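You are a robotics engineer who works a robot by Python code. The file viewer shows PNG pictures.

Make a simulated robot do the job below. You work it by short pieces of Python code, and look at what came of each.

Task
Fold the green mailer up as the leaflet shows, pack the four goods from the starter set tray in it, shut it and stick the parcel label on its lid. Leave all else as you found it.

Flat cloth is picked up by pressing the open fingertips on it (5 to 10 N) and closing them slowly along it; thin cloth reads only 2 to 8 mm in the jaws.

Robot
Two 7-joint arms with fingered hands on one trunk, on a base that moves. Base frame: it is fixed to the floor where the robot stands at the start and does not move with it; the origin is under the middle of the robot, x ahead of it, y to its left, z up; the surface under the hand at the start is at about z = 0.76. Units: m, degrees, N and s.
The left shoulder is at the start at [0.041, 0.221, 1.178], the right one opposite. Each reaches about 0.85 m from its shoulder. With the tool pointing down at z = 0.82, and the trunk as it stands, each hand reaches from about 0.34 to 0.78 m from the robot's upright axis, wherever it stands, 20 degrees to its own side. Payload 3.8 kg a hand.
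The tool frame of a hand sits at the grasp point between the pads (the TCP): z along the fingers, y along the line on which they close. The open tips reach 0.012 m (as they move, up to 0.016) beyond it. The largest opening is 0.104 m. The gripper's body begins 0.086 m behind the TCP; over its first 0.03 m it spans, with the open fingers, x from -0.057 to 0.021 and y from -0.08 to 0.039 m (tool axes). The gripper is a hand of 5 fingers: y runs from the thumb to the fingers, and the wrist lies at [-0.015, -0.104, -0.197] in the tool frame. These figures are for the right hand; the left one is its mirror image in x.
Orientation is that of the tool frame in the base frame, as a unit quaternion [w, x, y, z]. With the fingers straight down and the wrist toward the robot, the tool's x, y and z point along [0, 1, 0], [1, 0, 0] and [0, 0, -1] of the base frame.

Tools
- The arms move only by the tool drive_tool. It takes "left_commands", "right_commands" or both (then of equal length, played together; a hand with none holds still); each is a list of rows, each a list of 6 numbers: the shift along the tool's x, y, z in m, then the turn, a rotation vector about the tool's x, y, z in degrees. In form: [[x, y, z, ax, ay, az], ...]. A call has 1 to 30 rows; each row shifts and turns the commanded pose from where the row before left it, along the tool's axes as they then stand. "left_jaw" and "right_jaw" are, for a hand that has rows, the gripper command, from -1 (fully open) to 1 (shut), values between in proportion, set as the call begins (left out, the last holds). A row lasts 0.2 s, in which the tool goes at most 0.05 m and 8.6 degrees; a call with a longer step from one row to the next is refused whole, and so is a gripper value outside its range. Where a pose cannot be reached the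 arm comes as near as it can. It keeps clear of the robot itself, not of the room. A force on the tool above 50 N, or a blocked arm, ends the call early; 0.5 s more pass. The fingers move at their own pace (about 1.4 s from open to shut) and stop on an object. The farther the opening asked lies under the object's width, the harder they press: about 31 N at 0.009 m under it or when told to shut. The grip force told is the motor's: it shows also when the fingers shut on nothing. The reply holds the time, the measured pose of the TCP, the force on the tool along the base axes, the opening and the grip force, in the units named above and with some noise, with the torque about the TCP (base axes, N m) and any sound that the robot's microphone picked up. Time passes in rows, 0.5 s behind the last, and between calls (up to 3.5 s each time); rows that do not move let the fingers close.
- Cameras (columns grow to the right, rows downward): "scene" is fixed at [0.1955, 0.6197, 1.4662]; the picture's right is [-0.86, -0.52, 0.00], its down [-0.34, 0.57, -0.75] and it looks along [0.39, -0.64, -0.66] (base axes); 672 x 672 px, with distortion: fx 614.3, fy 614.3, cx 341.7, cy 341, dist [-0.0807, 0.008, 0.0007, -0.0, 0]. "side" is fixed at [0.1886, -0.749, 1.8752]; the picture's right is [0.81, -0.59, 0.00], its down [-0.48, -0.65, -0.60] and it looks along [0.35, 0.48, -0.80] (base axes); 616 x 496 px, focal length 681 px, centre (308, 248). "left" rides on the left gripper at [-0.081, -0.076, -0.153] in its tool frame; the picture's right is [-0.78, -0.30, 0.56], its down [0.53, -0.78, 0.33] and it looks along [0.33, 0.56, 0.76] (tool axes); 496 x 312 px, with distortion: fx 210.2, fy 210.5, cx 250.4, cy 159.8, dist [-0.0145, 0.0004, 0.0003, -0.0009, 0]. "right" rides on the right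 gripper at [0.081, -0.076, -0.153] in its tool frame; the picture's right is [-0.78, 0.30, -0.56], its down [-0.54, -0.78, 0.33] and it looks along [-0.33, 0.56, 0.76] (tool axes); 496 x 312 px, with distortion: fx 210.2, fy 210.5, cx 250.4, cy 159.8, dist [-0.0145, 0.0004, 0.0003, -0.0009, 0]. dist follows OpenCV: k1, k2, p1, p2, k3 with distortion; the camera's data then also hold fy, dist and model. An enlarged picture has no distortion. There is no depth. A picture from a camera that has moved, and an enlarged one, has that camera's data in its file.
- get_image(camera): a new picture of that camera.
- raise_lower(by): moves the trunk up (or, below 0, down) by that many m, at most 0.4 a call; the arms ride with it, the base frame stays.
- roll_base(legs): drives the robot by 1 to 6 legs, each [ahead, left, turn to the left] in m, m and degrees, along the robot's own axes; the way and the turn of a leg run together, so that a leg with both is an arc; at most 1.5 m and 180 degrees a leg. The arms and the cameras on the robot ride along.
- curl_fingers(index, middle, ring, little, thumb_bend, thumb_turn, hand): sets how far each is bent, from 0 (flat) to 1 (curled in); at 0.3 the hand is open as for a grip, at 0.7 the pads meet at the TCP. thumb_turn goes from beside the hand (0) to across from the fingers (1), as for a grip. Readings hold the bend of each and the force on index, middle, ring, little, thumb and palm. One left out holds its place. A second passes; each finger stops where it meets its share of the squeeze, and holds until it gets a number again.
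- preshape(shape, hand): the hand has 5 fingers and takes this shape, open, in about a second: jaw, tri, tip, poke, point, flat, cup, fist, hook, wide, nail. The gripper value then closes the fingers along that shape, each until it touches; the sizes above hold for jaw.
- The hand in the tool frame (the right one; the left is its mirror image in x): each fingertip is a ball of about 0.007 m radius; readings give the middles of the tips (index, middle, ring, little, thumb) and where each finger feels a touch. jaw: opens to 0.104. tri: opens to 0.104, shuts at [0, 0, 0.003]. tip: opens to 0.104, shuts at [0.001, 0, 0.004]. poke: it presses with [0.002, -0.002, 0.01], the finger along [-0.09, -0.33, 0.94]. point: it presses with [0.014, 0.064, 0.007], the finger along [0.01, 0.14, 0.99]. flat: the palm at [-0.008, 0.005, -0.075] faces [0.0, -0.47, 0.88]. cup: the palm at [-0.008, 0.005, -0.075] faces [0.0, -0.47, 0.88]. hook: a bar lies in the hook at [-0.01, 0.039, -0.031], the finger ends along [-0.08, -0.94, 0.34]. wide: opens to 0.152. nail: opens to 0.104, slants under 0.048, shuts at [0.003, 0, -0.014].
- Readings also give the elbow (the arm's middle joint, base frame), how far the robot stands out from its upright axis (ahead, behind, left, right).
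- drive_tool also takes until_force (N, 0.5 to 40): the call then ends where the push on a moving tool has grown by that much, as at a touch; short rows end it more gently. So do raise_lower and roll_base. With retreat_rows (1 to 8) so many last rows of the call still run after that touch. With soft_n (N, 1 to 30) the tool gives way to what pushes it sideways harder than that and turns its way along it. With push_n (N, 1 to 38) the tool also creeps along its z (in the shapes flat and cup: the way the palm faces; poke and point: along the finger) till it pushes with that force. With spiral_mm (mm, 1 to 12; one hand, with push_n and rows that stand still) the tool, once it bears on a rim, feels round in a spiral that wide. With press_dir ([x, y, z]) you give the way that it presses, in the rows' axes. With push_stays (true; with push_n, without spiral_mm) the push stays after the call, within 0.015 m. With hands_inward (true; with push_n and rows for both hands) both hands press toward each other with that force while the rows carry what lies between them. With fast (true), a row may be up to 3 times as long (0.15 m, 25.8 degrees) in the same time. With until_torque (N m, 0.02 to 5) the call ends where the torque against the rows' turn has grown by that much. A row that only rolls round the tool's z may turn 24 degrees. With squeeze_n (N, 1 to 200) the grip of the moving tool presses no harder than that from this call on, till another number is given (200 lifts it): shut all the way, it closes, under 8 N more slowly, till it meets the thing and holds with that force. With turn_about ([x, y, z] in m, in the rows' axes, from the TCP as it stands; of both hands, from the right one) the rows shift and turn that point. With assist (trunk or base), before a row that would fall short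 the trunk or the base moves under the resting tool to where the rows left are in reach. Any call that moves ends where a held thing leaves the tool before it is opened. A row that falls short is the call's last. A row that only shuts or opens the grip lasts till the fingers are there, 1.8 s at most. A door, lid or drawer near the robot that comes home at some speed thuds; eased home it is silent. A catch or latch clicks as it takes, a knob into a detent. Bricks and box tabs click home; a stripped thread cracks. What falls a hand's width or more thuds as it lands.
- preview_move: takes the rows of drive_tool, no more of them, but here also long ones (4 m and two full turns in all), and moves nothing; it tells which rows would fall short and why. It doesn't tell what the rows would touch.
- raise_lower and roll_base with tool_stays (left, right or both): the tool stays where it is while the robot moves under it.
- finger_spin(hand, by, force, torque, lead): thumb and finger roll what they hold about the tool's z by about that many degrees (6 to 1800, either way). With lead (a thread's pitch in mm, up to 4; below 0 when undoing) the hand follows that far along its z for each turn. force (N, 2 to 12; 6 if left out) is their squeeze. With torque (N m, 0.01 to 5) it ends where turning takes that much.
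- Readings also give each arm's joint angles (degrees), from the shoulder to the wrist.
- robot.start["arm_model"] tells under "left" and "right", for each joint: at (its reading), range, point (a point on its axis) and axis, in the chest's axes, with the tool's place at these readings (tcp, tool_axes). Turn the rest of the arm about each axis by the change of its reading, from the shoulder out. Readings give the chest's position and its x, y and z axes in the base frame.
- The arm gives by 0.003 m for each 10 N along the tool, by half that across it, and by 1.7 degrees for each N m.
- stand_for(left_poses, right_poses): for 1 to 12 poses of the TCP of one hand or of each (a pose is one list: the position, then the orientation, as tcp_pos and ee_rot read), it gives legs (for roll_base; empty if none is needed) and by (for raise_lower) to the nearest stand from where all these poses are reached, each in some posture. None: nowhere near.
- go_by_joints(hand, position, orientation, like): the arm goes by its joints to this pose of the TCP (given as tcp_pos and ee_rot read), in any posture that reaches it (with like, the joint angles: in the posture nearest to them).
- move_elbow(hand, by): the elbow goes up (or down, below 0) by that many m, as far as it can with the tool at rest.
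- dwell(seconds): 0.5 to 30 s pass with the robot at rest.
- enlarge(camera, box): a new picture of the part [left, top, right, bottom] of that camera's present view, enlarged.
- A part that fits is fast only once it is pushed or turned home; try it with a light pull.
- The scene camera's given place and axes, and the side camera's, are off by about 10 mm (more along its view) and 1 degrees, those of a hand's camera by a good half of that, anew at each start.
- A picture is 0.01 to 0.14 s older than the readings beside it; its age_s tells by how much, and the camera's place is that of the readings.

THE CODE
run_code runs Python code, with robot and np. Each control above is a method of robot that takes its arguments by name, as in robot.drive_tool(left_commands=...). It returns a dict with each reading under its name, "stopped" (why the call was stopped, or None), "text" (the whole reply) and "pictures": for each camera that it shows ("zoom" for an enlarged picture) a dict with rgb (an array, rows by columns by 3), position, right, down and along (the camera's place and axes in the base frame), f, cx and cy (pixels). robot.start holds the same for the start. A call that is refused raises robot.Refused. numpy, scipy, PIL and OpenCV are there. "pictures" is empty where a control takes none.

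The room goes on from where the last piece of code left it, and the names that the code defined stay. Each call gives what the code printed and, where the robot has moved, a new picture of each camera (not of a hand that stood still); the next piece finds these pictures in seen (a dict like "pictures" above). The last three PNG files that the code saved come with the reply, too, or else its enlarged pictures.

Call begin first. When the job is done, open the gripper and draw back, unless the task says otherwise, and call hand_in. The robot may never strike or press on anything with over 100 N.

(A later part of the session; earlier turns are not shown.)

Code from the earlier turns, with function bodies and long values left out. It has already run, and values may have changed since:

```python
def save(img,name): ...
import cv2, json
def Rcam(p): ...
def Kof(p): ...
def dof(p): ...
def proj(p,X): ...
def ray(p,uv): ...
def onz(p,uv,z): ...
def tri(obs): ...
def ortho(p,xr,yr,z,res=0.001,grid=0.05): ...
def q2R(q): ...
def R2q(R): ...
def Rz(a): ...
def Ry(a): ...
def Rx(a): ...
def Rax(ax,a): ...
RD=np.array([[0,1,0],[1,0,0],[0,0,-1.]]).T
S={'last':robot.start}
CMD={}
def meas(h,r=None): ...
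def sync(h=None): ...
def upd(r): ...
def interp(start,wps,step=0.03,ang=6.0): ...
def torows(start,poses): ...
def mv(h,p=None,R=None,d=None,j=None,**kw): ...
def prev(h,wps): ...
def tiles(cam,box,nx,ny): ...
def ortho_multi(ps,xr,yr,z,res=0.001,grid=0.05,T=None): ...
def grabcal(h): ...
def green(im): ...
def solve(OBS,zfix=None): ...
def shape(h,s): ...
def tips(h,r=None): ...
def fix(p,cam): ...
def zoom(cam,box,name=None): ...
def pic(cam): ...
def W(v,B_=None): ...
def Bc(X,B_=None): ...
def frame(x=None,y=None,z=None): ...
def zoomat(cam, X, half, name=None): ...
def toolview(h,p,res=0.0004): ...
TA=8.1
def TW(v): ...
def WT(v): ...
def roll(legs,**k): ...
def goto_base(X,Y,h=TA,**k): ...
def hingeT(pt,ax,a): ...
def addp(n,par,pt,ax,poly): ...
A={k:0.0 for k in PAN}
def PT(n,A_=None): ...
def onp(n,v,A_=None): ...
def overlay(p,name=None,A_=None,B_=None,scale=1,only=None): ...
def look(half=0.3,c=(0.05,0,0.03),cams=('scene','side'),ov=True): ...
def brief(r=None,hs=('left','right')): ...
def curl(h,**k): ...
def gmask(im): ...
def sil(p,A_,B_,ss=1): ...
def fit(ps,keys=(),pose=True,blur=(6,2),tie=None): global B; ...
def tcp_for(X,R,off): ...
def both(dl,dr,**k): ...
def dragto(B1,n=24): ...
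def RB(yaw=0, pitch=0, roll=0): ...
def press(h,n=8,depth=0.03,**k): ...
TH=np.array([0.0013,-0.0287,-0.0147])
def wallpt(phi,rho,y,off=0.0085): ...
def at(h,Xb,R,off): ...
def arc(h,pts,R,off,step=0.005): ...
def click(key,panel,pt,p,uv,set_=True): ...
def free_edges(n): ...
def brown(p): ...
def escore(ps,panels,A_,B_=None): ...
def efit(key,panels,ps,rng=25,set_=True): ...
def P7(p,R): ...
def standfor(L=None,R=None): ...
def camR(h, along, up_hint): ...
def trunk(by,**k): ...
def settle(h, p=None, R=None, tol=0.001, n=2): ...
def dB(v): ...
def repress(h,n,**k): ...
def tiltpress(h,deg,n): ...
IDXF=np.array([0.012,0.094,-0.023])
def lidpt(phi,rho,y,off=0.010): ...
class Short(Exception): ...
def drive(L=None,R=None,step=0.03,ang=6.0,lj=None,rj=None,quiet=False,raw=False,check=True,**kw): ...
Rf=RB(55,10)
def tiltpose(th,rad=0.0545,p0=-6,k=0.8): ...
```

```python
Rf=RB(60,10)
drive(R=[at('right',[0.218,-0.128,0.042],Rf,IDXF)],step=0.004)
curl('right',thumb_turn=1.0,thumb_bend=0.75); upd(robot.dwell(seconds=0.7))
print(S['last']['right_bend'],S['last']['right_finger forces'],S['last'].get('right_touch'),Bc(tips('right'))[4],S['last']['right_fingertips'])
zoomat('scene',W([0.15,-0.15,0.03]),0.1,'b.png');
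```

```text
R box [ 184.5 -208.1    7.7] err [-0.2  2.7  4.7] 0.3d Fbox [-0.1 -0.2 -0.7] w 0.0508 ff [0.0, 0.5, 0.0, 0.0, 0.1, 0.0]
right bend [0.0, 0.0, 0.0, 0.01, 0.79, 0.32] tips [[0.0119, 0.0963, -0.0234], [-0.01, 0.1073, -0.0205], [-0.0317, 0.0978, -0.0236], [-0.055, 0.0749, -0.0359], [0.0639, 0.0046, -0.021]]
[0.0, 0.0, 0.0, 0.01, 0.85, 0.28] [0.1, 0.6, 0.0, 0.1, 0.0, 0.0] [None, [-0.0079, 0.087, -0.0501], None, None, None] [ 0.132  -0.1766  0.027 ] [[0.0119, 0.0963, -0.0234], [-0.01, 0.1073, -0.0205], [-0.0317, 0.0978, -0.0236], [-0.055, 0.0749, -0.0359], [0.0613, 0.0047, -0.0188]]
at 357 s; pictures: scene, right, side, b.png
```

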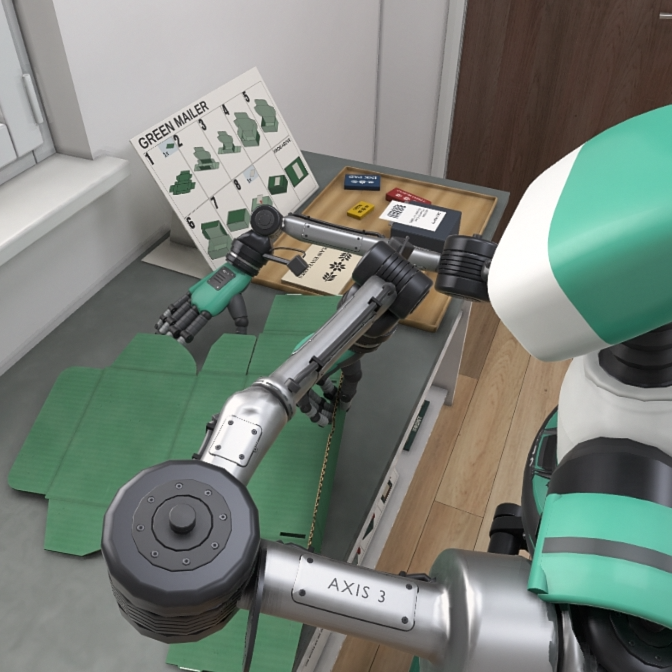

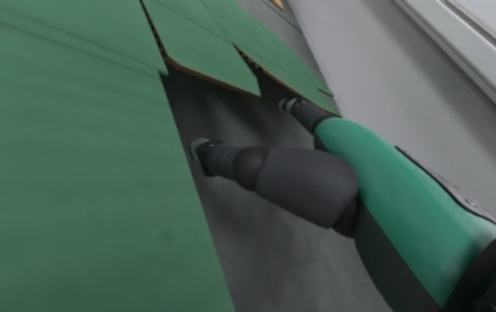

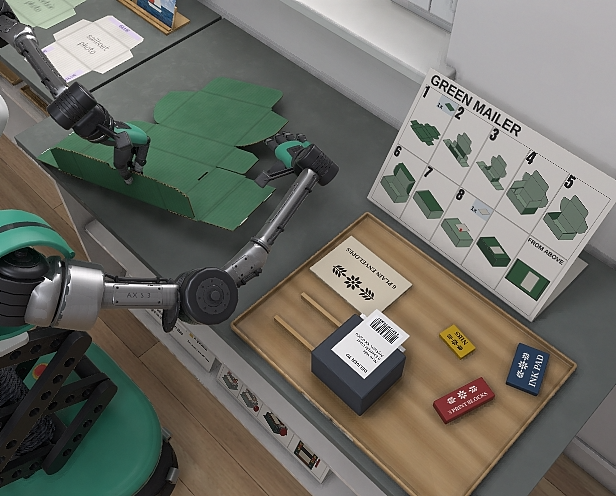

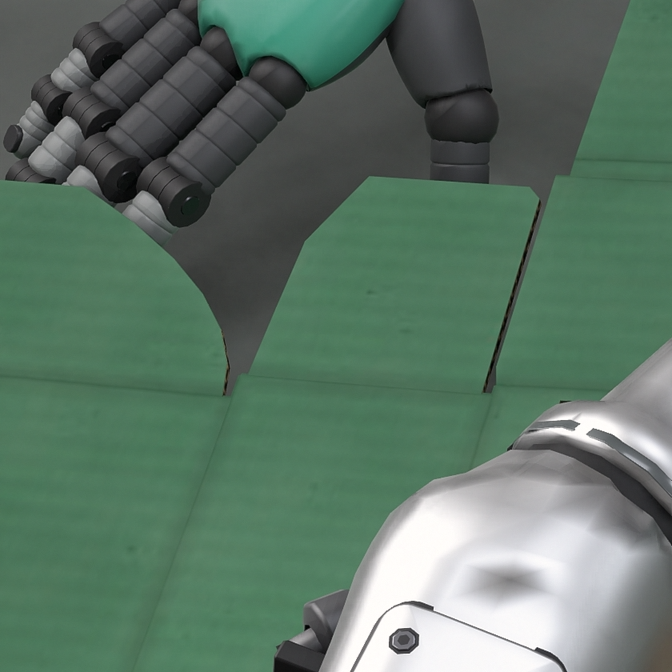

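```python
ps=zoomat('scene',W([0.15,-0.15,0.03]),0.1); pr=pic('right')
for a,b in (((370,177),(261,96)),((531,187),(177,65))):
    X,e=tri([(ps,a),(pr,b)]); print(Bc(X),e)
curl('right',thumb_turn=1.0); upd(robot.dwell(seconds=0.7))
print(S['last']['right_bend'],Bc(tips('right'))[4],S['last']['right_fingertips'][4])
```

```text
[ 0.1436 -0.1715  0.0788] [0.0004678139660031701, 0.0004678139660034402]
[ 0.094  -0.1774  0.0823] [0.00015419782572547152, 0.00015419782572542737]
right bend [0.0, 0.0, 0.0, 0.01, 0.83, 0.22] tips [[0.0119, 0.0963, -0.0234], [-0.01, 0.1073, -0.0205], [-0.0317, 0.0978, -0.0236], [-0.055, 0.0749, -0.0359], [0.0657, 0.006, -0.0234]]
[0.0, 0.0, 0.0, 0.01, 0.84, 0.2] [ 0.128  -0.1739  0.0322] [0.0661, 0.006, -0.0239]
at 358 s; pictures: scene, side, 439_zoom.png
```

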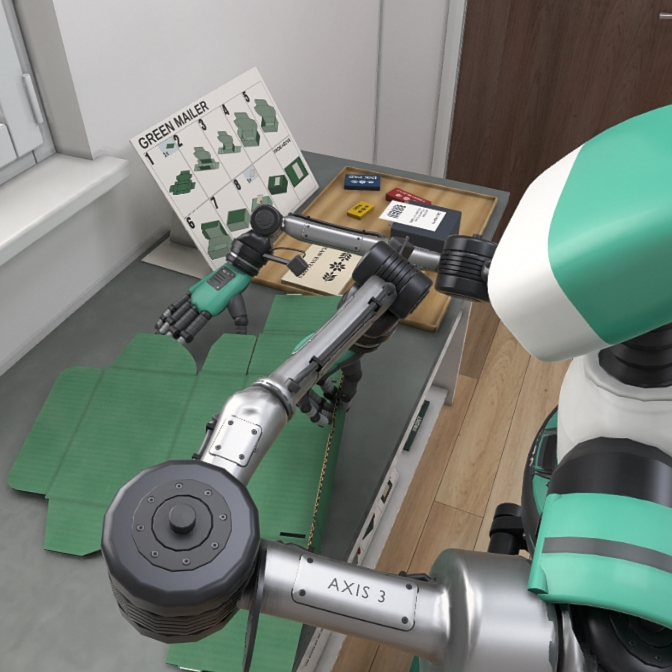

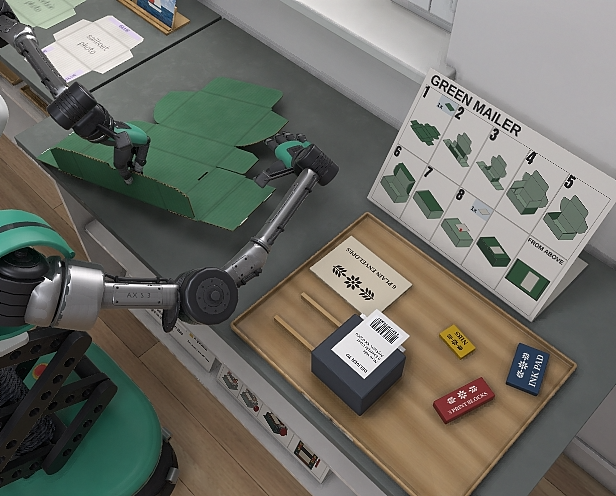

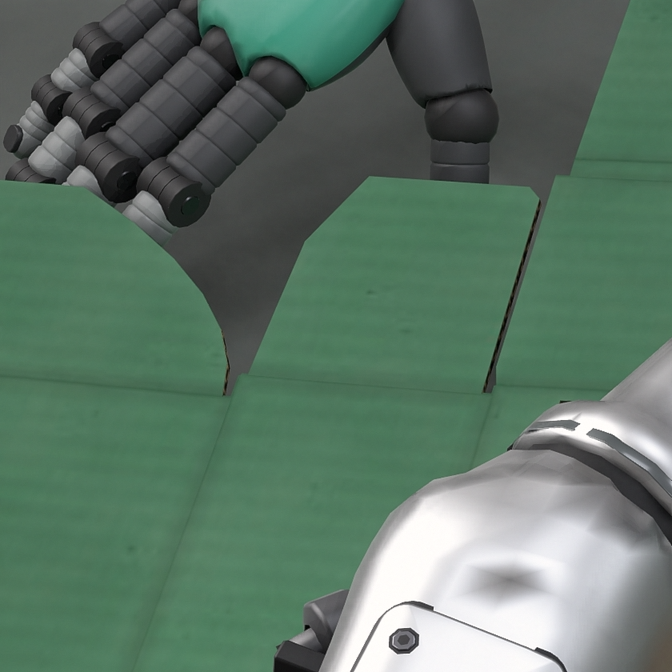

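```python
drive(R=[at('right',[0.218,-0.128,0.052],Rf,IDXF)],step=0.004)
curl('right',thumb_turn=1.0,thumb_bend=0.55); upd(robot.dwell(seconds=0.7))
print(S['last']['right_bend'],Bc(tips('right'))[4],S['last']['right_fingertips'][4])
```

```text
R box [ 184.9 -208.9   17.3] err [0.3 2.  4.3] 0.3d Fbox [ 0.6  0.  -0.3] w 0.0901 ff [0.0, 0.6, 0.1, 0.0, 0.0, 0.1]
right bend [0.0, 0.0, 0.0, 0.01, 0.39, 0.24] tips [[0.0119, 0.0963, -0.0234], [-0.0114, 0.107, -0.021], [-0.0317, 0.0978, -0.0236], [-0.055, 0.0749, -0.0359], [0.0762, -0.0206, -0.0249]]
[0.0, 0.0, 0.0, 0.01, 0.39, 0.29] [ 0.1098 -0.1954  0.034 ] [0.0718, -0.0225, -0.0208]
at 361 s; pictures: scene, right, side
```

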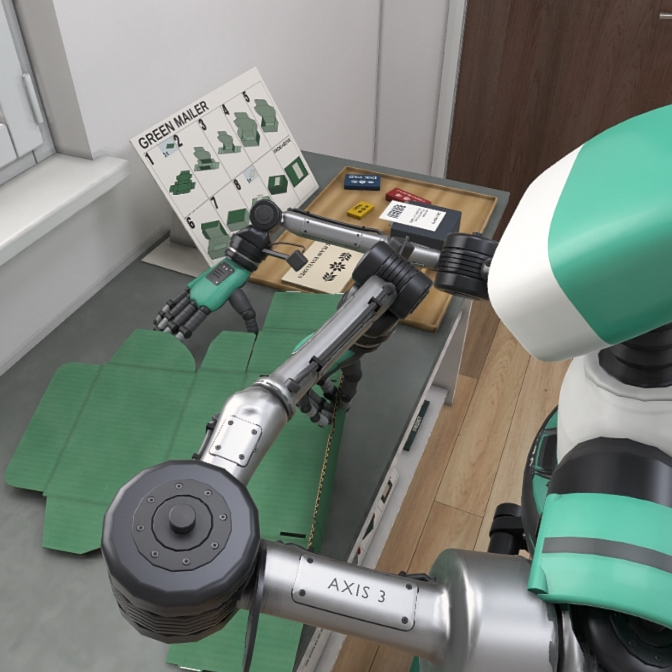

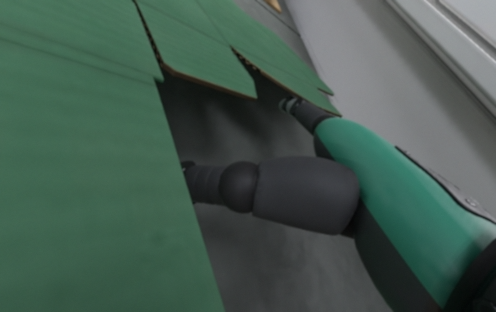

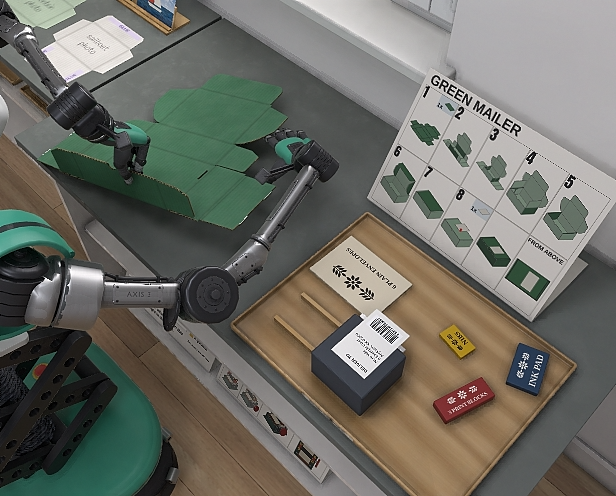

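```python
drive(L=[(W([-0.082,-0.04,0.085]),RB(0,-4)),(W([-0.085,-0.04,0.060]),RB(0,2))],step=0.005,ang=2)
print(S['last']['right_finger forces'])
mv('left',j=0.2); upd(robot.dwell(seconds=0.5))
L=look(0.28,(0.1,0,0.03),ov=False)
```

```text
L box [-85.6 -40.2  58.7] err [-0.5 -0.3 -1.3] 0.2d Fbox [-0.3 -1.   0.6] w 0.0001 ff [10.4, 2.8, 0.6, 0.1, 13.3, 0.0]
[0.8, 0.0, 0.1, 0.0, 0.0, 0.0]
L box [-86.7 -40.2  58.9] err [-1.6 -0.6 -1.1] 0.4d Fbox [-0.5 -0.4  0.3] w 0.0428 ff [0.0, 0.0, 0.0, 0.0, 0.0, 0.1]
at 368 s; pictures: scene, right, left, side, a.png, b.png
```

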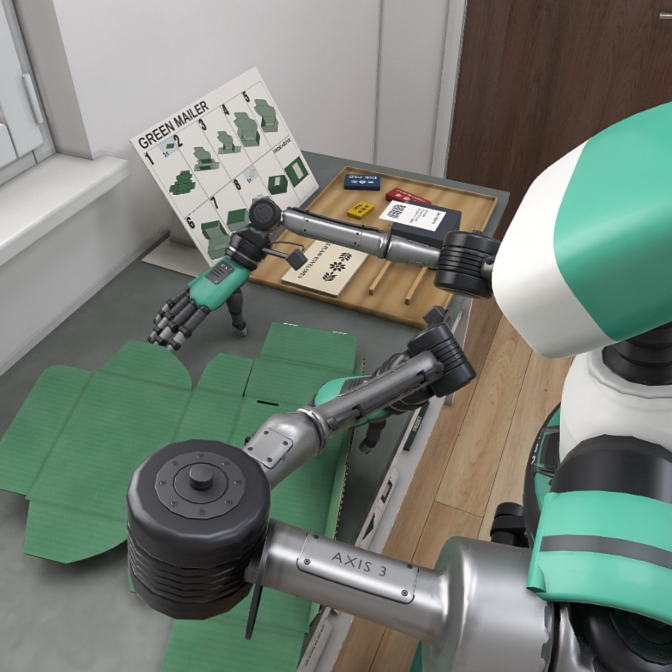

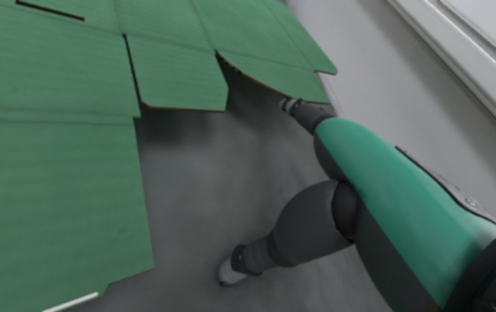

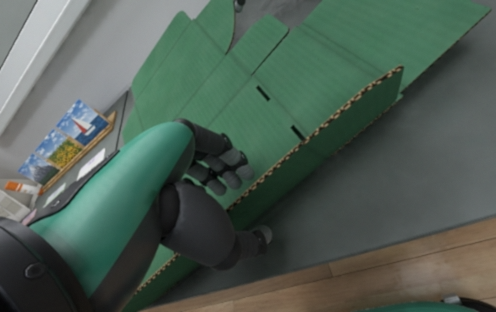

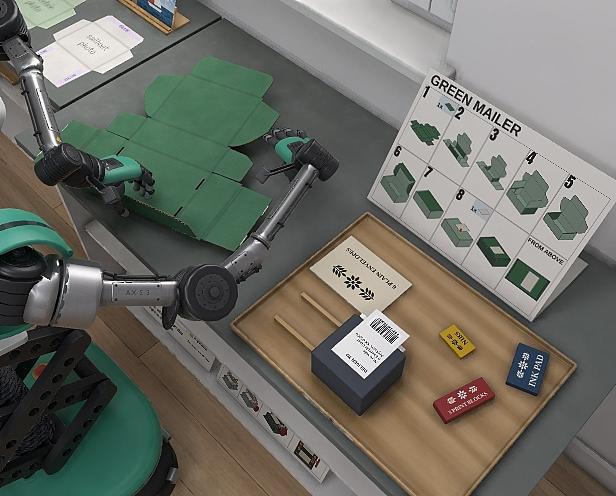

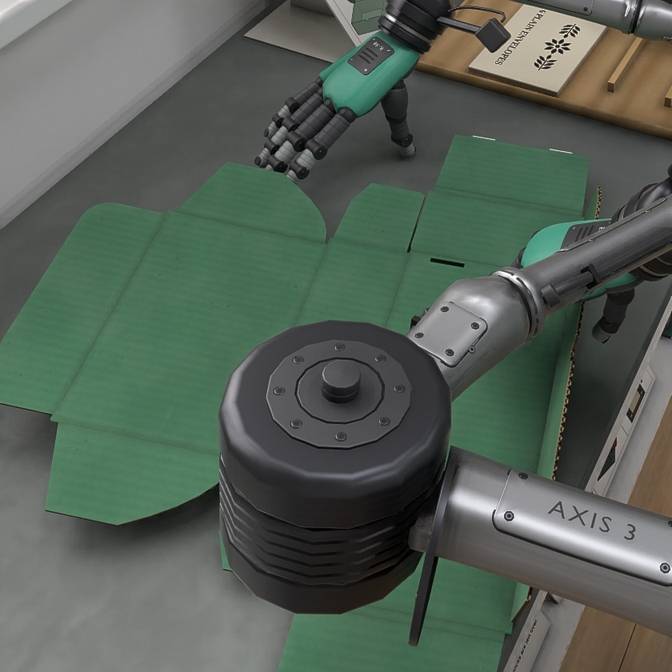

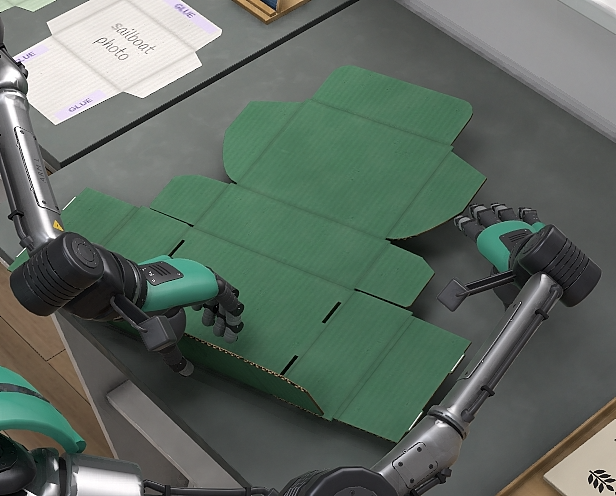

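```python
r=S['last']; print(r['right_bend'],r['right_finger forces'],r.get('right_touch'),Bc(tips('right')),r['right_fingertips'])
for a,b in (((226,162),(486,178)),((270,170),(467,209))):
    X,e=tri([(L['scene'],a),(L['side'],b)]); print(Bc(X),e)
zoomat('side',W([0.22,-0.13,0.06]),0.07,'a.png'); zoomat('scene',W([0.22,-0.13,0.06]),0.07,'b.png'); zoom('right',[200,40,360,140],'c.png');
```

```text
[0.0, 0.0, 0.0, 0.01, 0.32, 1.0] [0.6, 0.1, 0.0, 0.0, 2.2, 0.1] [[0.0161, 0.0992, -0.0307], None, None, None, [-0.0028, -0.0549, 0.0091]] [[ 0.2208 -0.1225  0.0579]
 [ 0.2462 -0.1255  0.057 ]
 [ 0.2597 -0.1436  0.0579]
 [ 0.2675 -0.1766  0.066 ]
 [ 0.1618 -0.2553  0.0058]] [[0.0125, 0.0965, -0.0236], [-0.011, 0.1064, -0.0211], [-0.0317, 0.0978, -0.0236], [-0.055, 0.0749, -0.0359], [-0.0033, -0.0547, 0.0033]]
[ 0.2765 -0.1163  0.0773] [0.0007316236029427137, 0.000731623602942751]
[ 0.2341 -0.125   0.069 ] [0.002846521776204949, 0.0028465217762049374]
at 368 s; pictures: a.png, b.png, c.png
```

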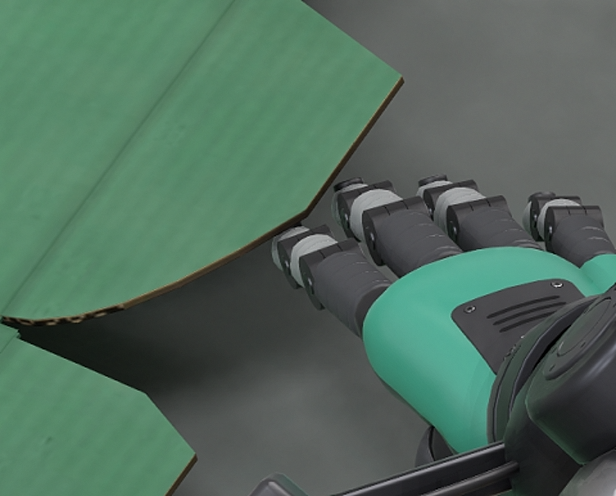

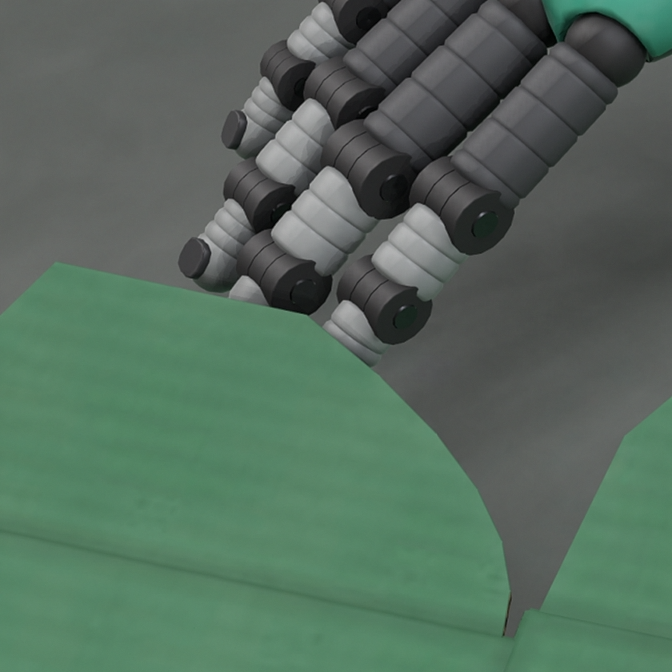

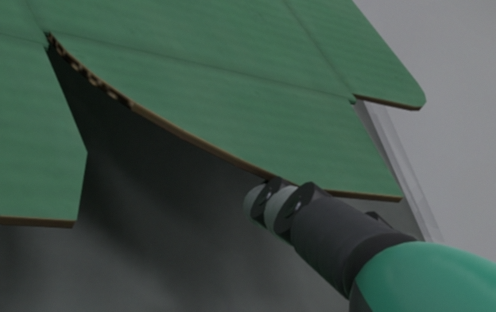

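```python
pl=zoomat('left',meas('left')[0],0.06); 
mv('left',d=dB([-0.003,0,0]),j=1,squeeze_n=14); upd(robot.dwell(seconds=0.5)); brief()
print(S['last'].get('right_touch'))
curl('right',thumb_bend=0.8)
mv('left',d=[0,0,-0.003],step=0.001)
print(S['last']['right_finger forces'],S['last'].get('right_touch'),Bc(tips('right')))
zoomat('side',W([0.22,-0.13,0.06]),0.07,'a.png'); zoom('right',[200,40,360,140],'c.png');
```

```text
L box [-90.  -40.9  60.3] err [-1.7 -1.4  0.3] 0.3d Fbox [ 0.2  0.5 -0.5] w 0.0316 ff [0.0, 0.0, 0.0, 0.0, 0.0, 0.1]
L box [-90.  -40.9  60.2] err [-1.7 -1.4  0.2] 0.4d Fbox [-0.5 -0.8  0. ] w 0.0143 ff [0.0, 0.0, 0.1, 0.0, 0.1, 0.0]
R box [ 185.4 -207.7   18.1] err [0.5 3.3 5.1] 0.5d Fbox [-0.7  0.1  1.5] w 0.1382 ff [0.5, 0.0, 0.0, 0.0, 2.2, 0.1]
[[0.0158, 0.0985, -0.0301], None, None, None, [0.0053, -0.056, 0.0092]]
right bend [0.01, 0.0, 0.0, 0.01, 0.32, 1.0] tips [[0.0108, 0.0949, -0.024], [-0.011, 0.1064, -0.0211], [-0.0317, 0.0978, -0.0236], [-0.055, 0.0749, -0.0359], [0.006, -0.0455, 0.0045]]
L box [-90.3 -40.3  56.1] err [-2.1 -0.9 -0.9] 0.4d Fbox [-1.  -0.5 -0.2] w 0.0014 ff [6.5, 4.1, 1.5, 0.1, 12.4, 0.0]
[0.7, 0.0, 0.0, 0.0, 2.9, 0.0] [[0.0167, 0.0989, -0.0311], None, None, None, [0.0058, -0.0477, 0.0111]] [[ 0.2201 -0.1232  0.0585]
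 [ 0.245  -0.1253  0.0573]
 [ 0.2585 -0.1434  0.0582]
 [ 0.2664 -0.1764  0.0664]
 [ 0.1567 -0.242   0.0069]]
at 373 s; pictures: scene, right, left, side, a.png, c.png
```

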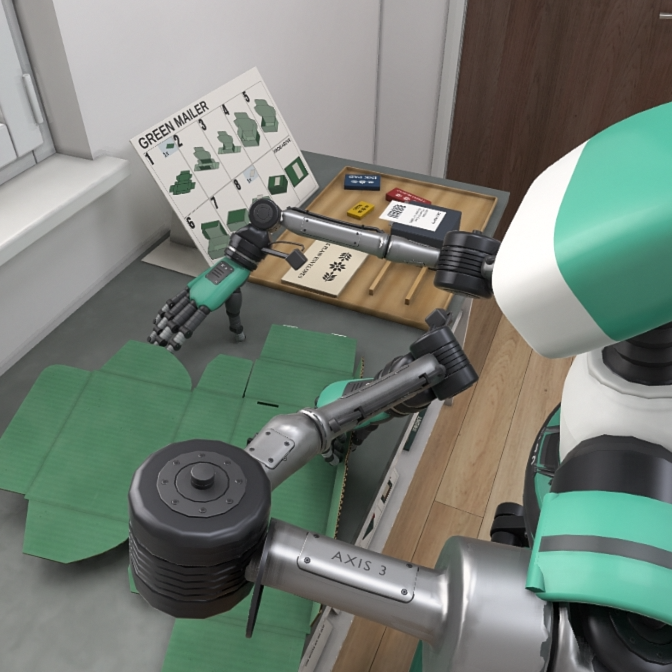

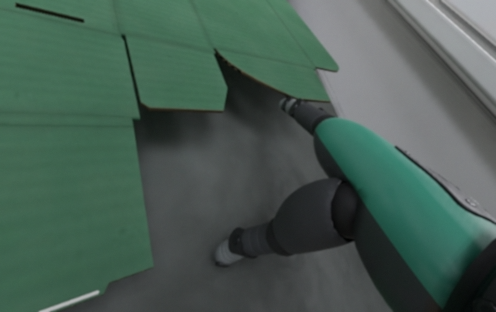

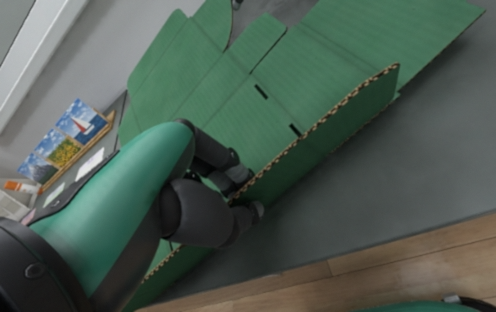

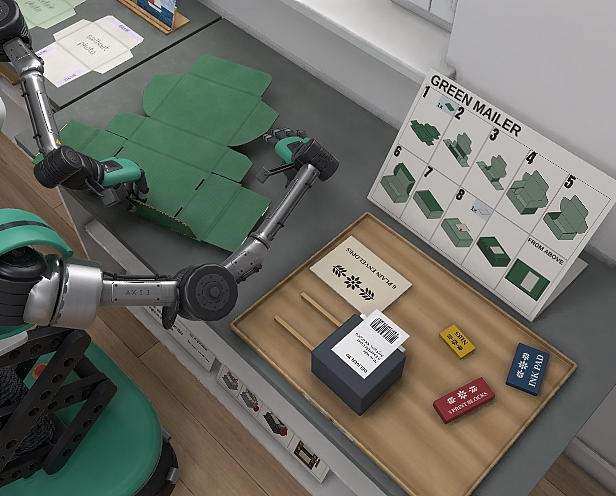

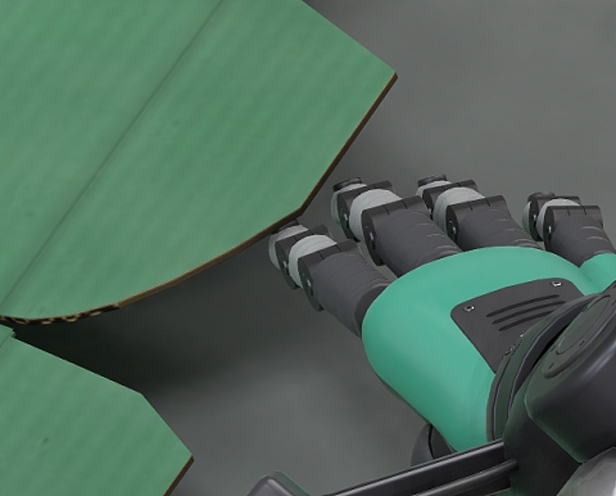

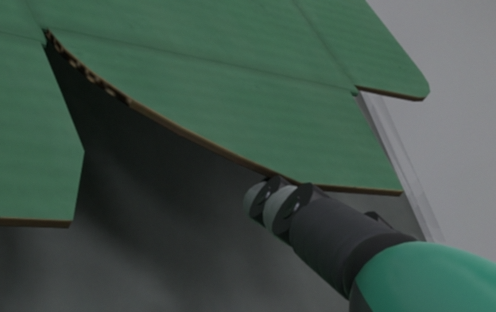

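```python
drive(R=[at('right',[0.216,-0.122,0.072],RB(60,14),IDXF)],step=0.003,ang=1.5)
curl('right',thumb_bend=0.9)
drive(R=[at('right',[0.212,-0.112,0.088],RB(62,24),IDXF)],step=0.003,ang=1.5)
print(S['last'].get('right_touch'),Bc(tips('right')),S['last']['right_elbow'])
drive(L=[(CMD['left'][0],RB(-8,4))],ang=1)
print(S['last']['right_finger forces'],S['last'].get('right_touch'))
L=look(0.28,(0.1,0,0.03),ov=False)
```

```text
R box [ 182.7 -200.8   31.6] err [-1.2  1.1  4.7] 0.3d Fbox [ 0.1  0.8 -0.3] w 0.123 ff [0.0, 0.1, 0.0, 0.1, 0.0, 0.0]
right bend [0.0, 0.0, 0.0, 0.01, 0.84, 0.84] tips [[0.0111, 0.0959, -0.0251], [-0.011, 0.1064, -0.0211], [-0.0317, 0.0978, -0.0236], [-0.055, 0.0749, -0.0359], [0.004, 0.0129, -0.0046]]
R box [ 186.8 -183.3   32.2] err [-0.3  1.8  3.4] 0.1d Fbox [ 0.9  0.3 -0.4] w 0.0682 ff [0.0, 0.0, 0.0, 0.0, 0.1, 0.0]
None [[ 0.2134 -0.1099  0.0942]
 [ 0.2382 -0.1104  0.0948]
 [ 0.2523 -0.1279  0.0936]
 [ 0.2607 -0.1618  0.0955]
 [ 0.1658 -0.1607  0.0487]] [0.4143, -0.1545, 0.896]
L box [-89.1 -39.7  56.4] err [-1.1  0.  -0.6] 0.4d Fbox [-0.9  0.   0.2] w 0.0003 ff [8.3, 3.8, 0.6, 0.0, 12.8, 0.0]
[0.2, 0.0, 0.1, 0.0, 0.0, 0.1] None
at 380 s; pictures: scene, right, left, side, a.png, b.png
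```

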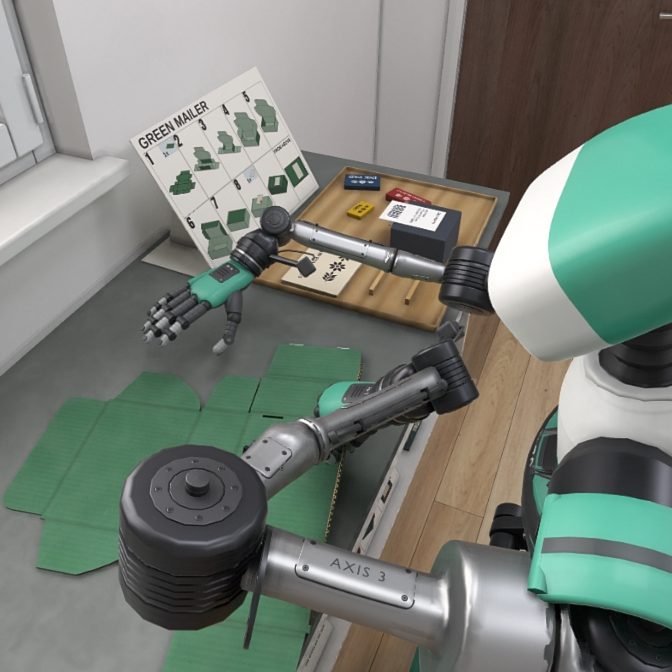

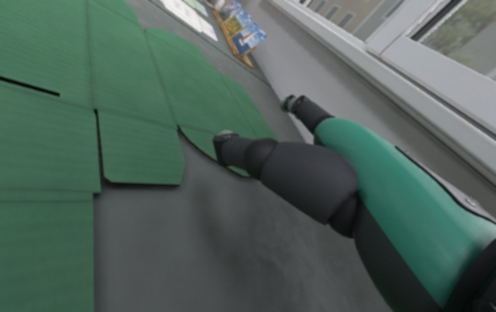

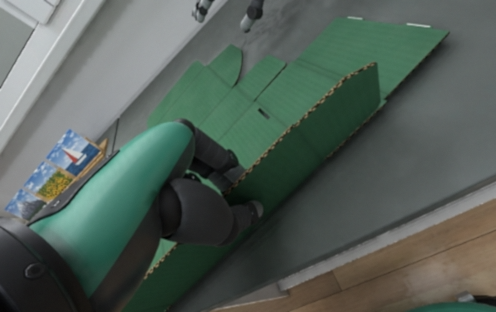

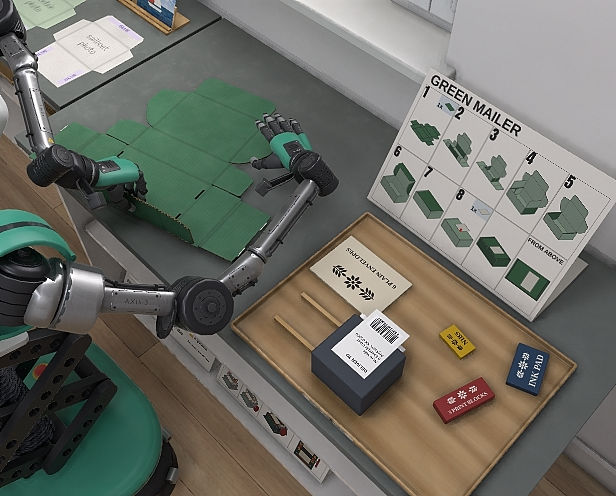

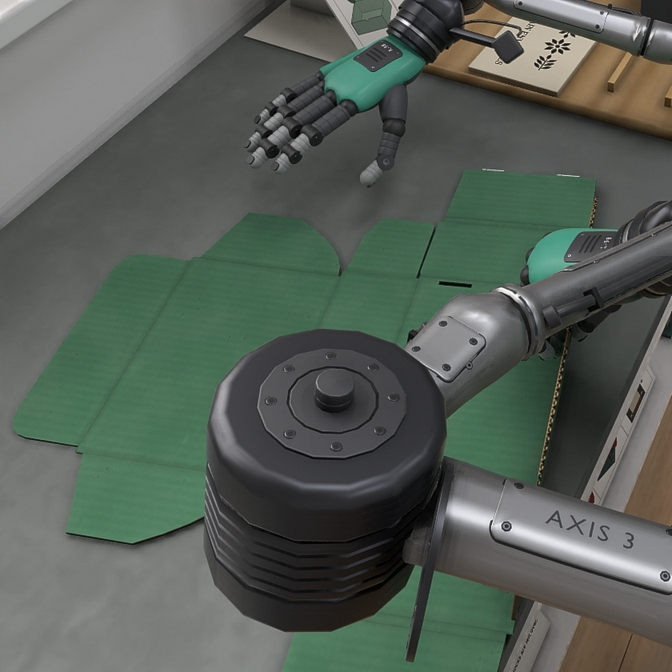

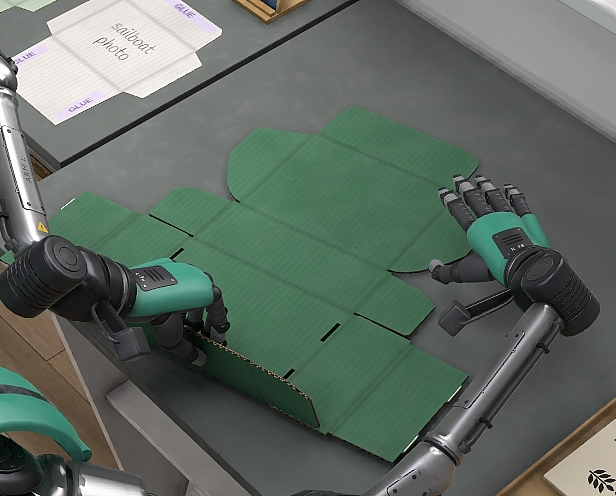

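```python
mv('right',d=dB([-0.03,-0.06,0.03]),quiet=True)
shape('right','nail'); mv('right',j=0.2,quiet=True); upd(robot.dwell(seconds=0.8)); curl('right',index=0.95)
A['F']=80
L=look(0.3,(0.08,0,0.03)); fit(list(L.values()),[],blur=(10,3,1)); efit('F',['F','FeL','FeR'],list(L.values())); overlay(L['scene'],'a.png'); overlay(L['side'],'b.png'); brief()
```

```text
right nail bend [0.31, 0.92, 0.93, 0.93, 0.34, 0.94] tips [[-0.0006, 0.059, 0.002], [-0.009, -0.0032, -0.0447], [-0.0256, -0.0065, -0.0513], [-0.0388, -0.0076, -0.0562], [0.0053, -0.0566, 0.0033]]
right bend [0.86, 0.93, 0.95, 0.96, 0.42, 1.0] tips [[0.0051, -0.0051, -0.0339], [-0.0087, -0.0047, -0.0474], [-0.0253, -0.0071, -0.0553], [-0.0373, -0.008, -0.0617], [0.001, -0.0281, -0.0156]]
B [0.5395 0.1658 0.76  ] 21.46 {}
F = 84.5 per view [84.5 89. ] [0.23 0.06]
L box [-80.9 -43.2  56.4] err [-0.9  0.  -0.6] 0.3d Fbox [-0.5  0.7 -0.5] w 0.0003 ff [7.9, 4.0, 0.7, 0.0, 12.5, 0.0]
R box [ 136.7 -275.5   61.7] err [-1.7  0.6  2.9] 0.2d Fbox [-0.1  0.5  0.1] w 0.0157 ff [0.0, 0.0, 0.0, 0.0, 0.1, 0.0]
at 386 s; pictures: scene, right, side, a.png, b.png
```

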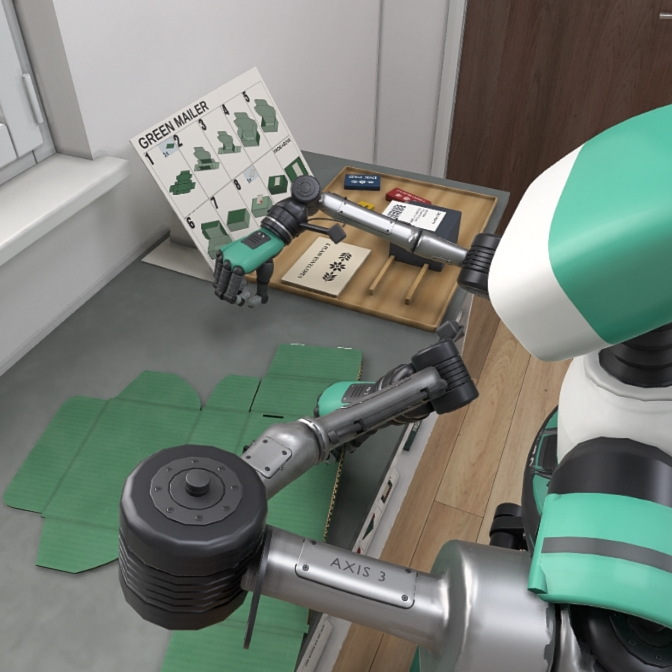

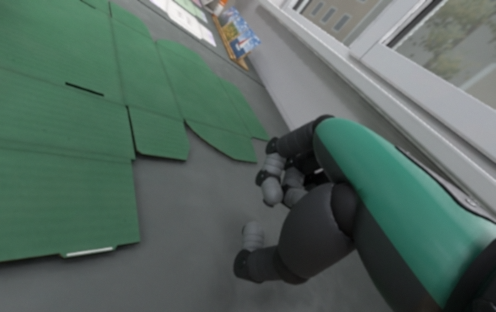

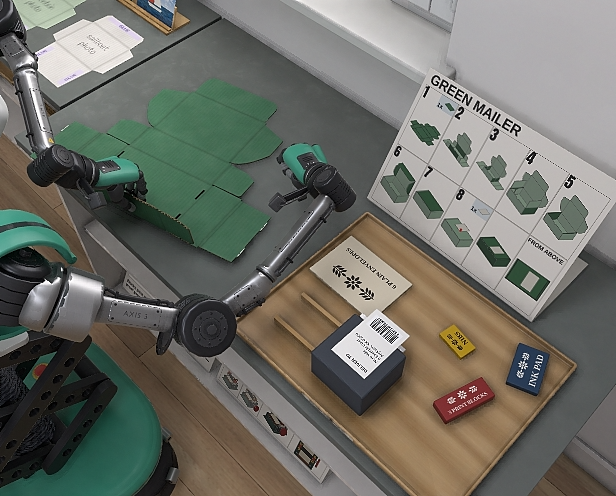

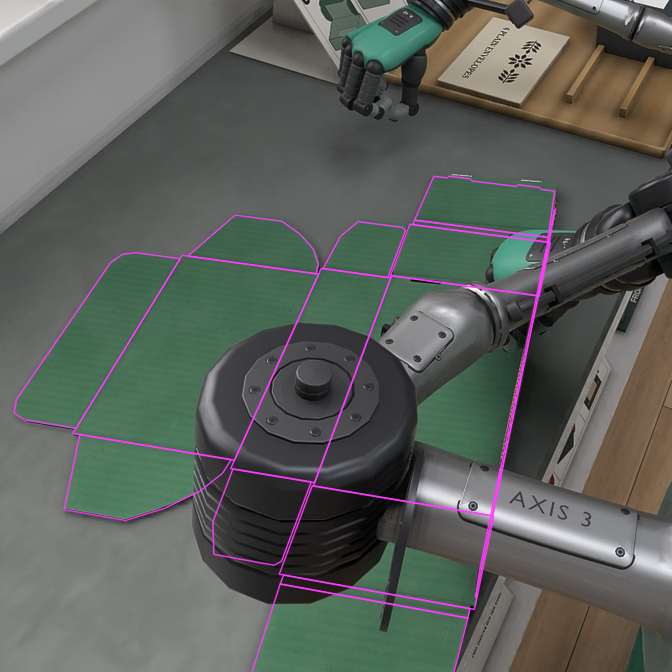

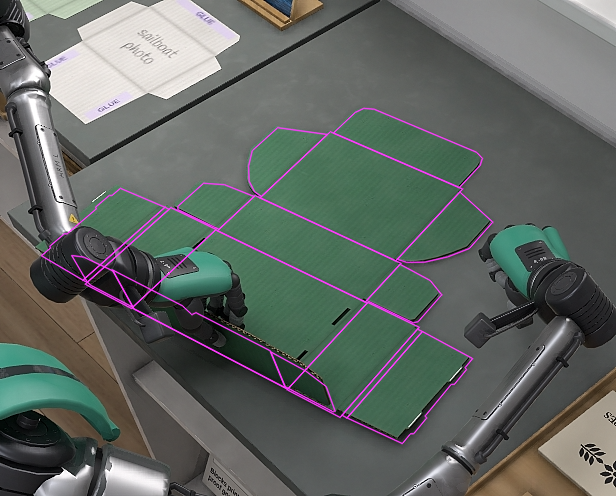

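```python
mv('right',d=dB([-0.02,-0.08,0.05]),quiet=True)
p0=CMD['left'][0]; print(WT(p0))
Rl=Rz(TA-22)@Ry(5)@RD
drive(L=[(TW([0.445,0.09,p0[2]+0.002]),Rl)],step=0.003,ang=1.2)
L=look(0.3,(0.08,0,0.03)); B={'c':TW([0.52,0.13,0.76]),'a':TA+3}; fit(list(L.values()),[],blur=(10,3,1)); overlay(L['scene'],'a.png'); overlay(L['side'],'b.png'); brief()
```

```text
[0.4717 0.105  0.817 ]
L box [-110.7  -51.9   56.6] err [-1.1 -0.4 -2.4] 0.4d Fbox [-0.1 -0.4  0.2] w 0.0003 ff [8.8, 2.5, 0.2, 0.0, 11.4, 0.0]
B [0.5284 0.1219 0.76  ] 1.68 {}
L box [-80.4 -41.4  56.6] err [-1.1 -0.4 -2.4] 0.4d Fbox [-0.  -0.4  0.2] w 0.0003 ff [8.8, 2.5, 0.2, 0.0, 11.4, 0.0]
R box [ 237.3 -249.7  112.2] err [-0.7  1.1  3.4] 0.2d Fbox [-0.2 -0.5  0.4] w 0.0232 ff [0.0, 0.0, 0.0, 0.0, 0.0, 0.1]
at 391 s; pictures: scene, right, left, side, a.png, b.png
```

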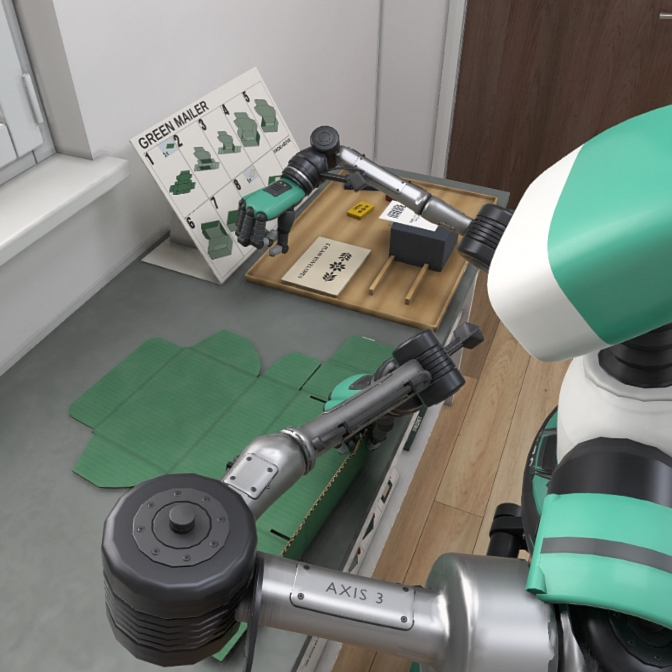

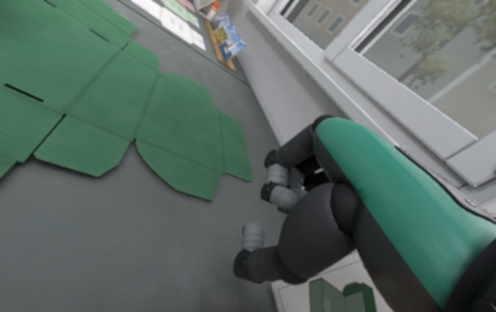

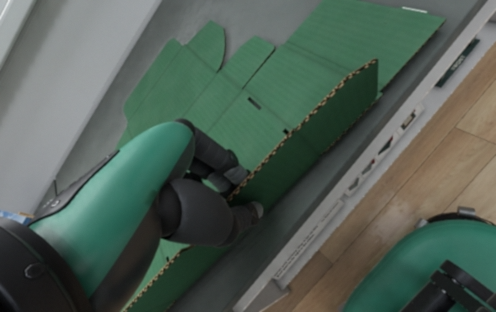

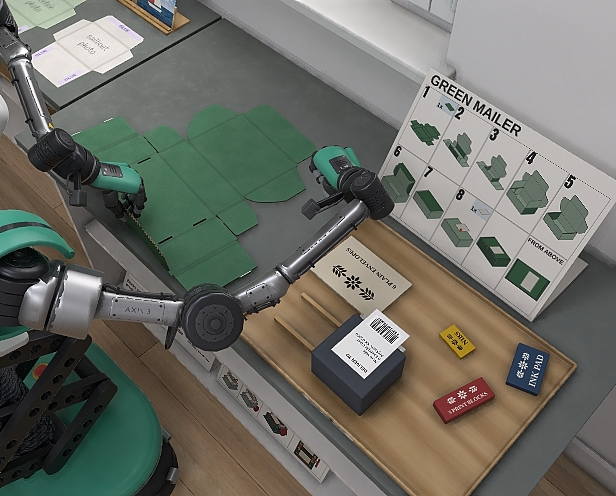

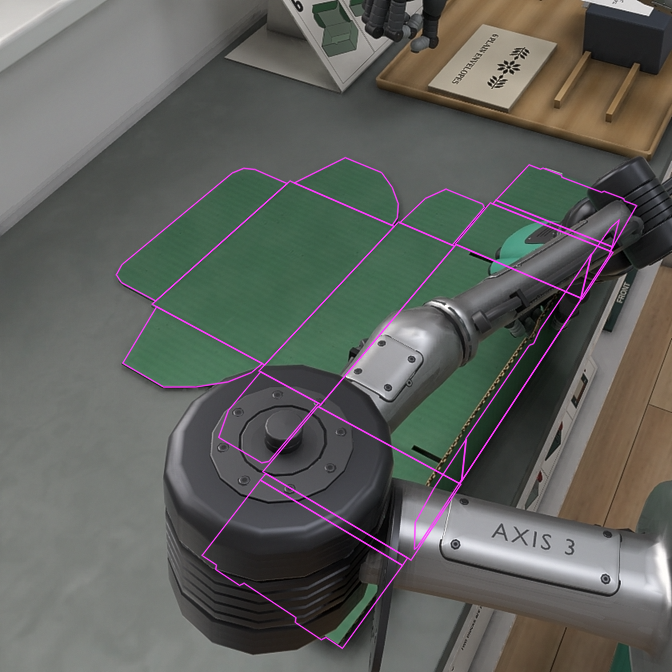

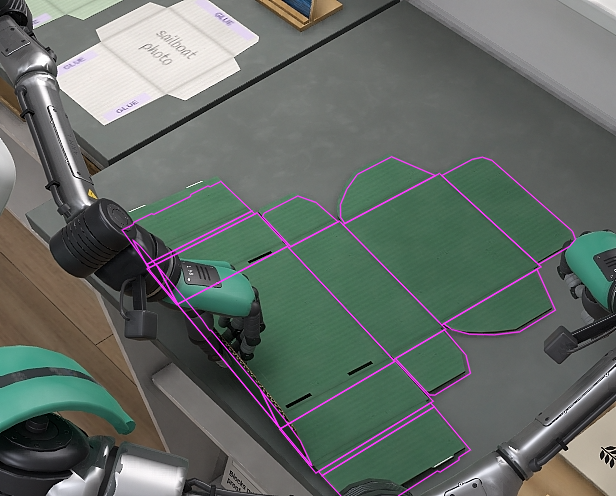

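```python
Rh=RB(78,30)
print(prev('right',[at('right',[0.225,-0.21,0.08],Rh,TH),at('right',[0.225,-0.21,0.018],Rh,TH),at('right',[0.225,-0.16,0.018],Rh,TH),at('right',lidpt(50,0.15,-0.158),RB(80,30,45),TH)])[:300])
drive(L=[(W([-0.07,-0.041,0.12]),RB(-6,-10)),(W([-0.055,-0.041,0.20]),RB(-4,-20))],step=0.008,ang=2)
drive(R=[at('right',[0.225,-0.225,0.07],Rh,TH)])
pr=pic('right')
L=look(0.12,(0.2,-0.15,0.04),ov=False); save(cv2.resize(pr['rgb'],None,fx=2,fy=2,interpolation=cv2.INTER_CUBIC),'c.png')
```

```text
right hand would fall short: row 4 (row 4: the arm is stretched; short by 0.029 m and 13.0 degrees; the last pose is in reach with the trunk moved by -0.05 m; with assist the robot looks for a place from which the rows are in reach)
right fingertips at the last pose, as now bent (base frame): [[0.71
L box [-56.  -41.9 198.7] err [-1.  -0.9 -1.3] 0.3d Fbox [ 0.4  0.4 -1.4] w 0.0003 ff [7.2, 2.3, 2.8, 0.1, 11.7, 0.0]
R box [ 233.3 -193.3   76.7] err [0.3 0.5 5.1] 0.5d Fbox [-0.1  0.1 -0.7] w 0.0232 ff [0.0, 0.0, 0.1, 0.1, 0.1, 0.1]
at 396 s; pictures: scene, right, left, side, a.png, b.png, c.png
```

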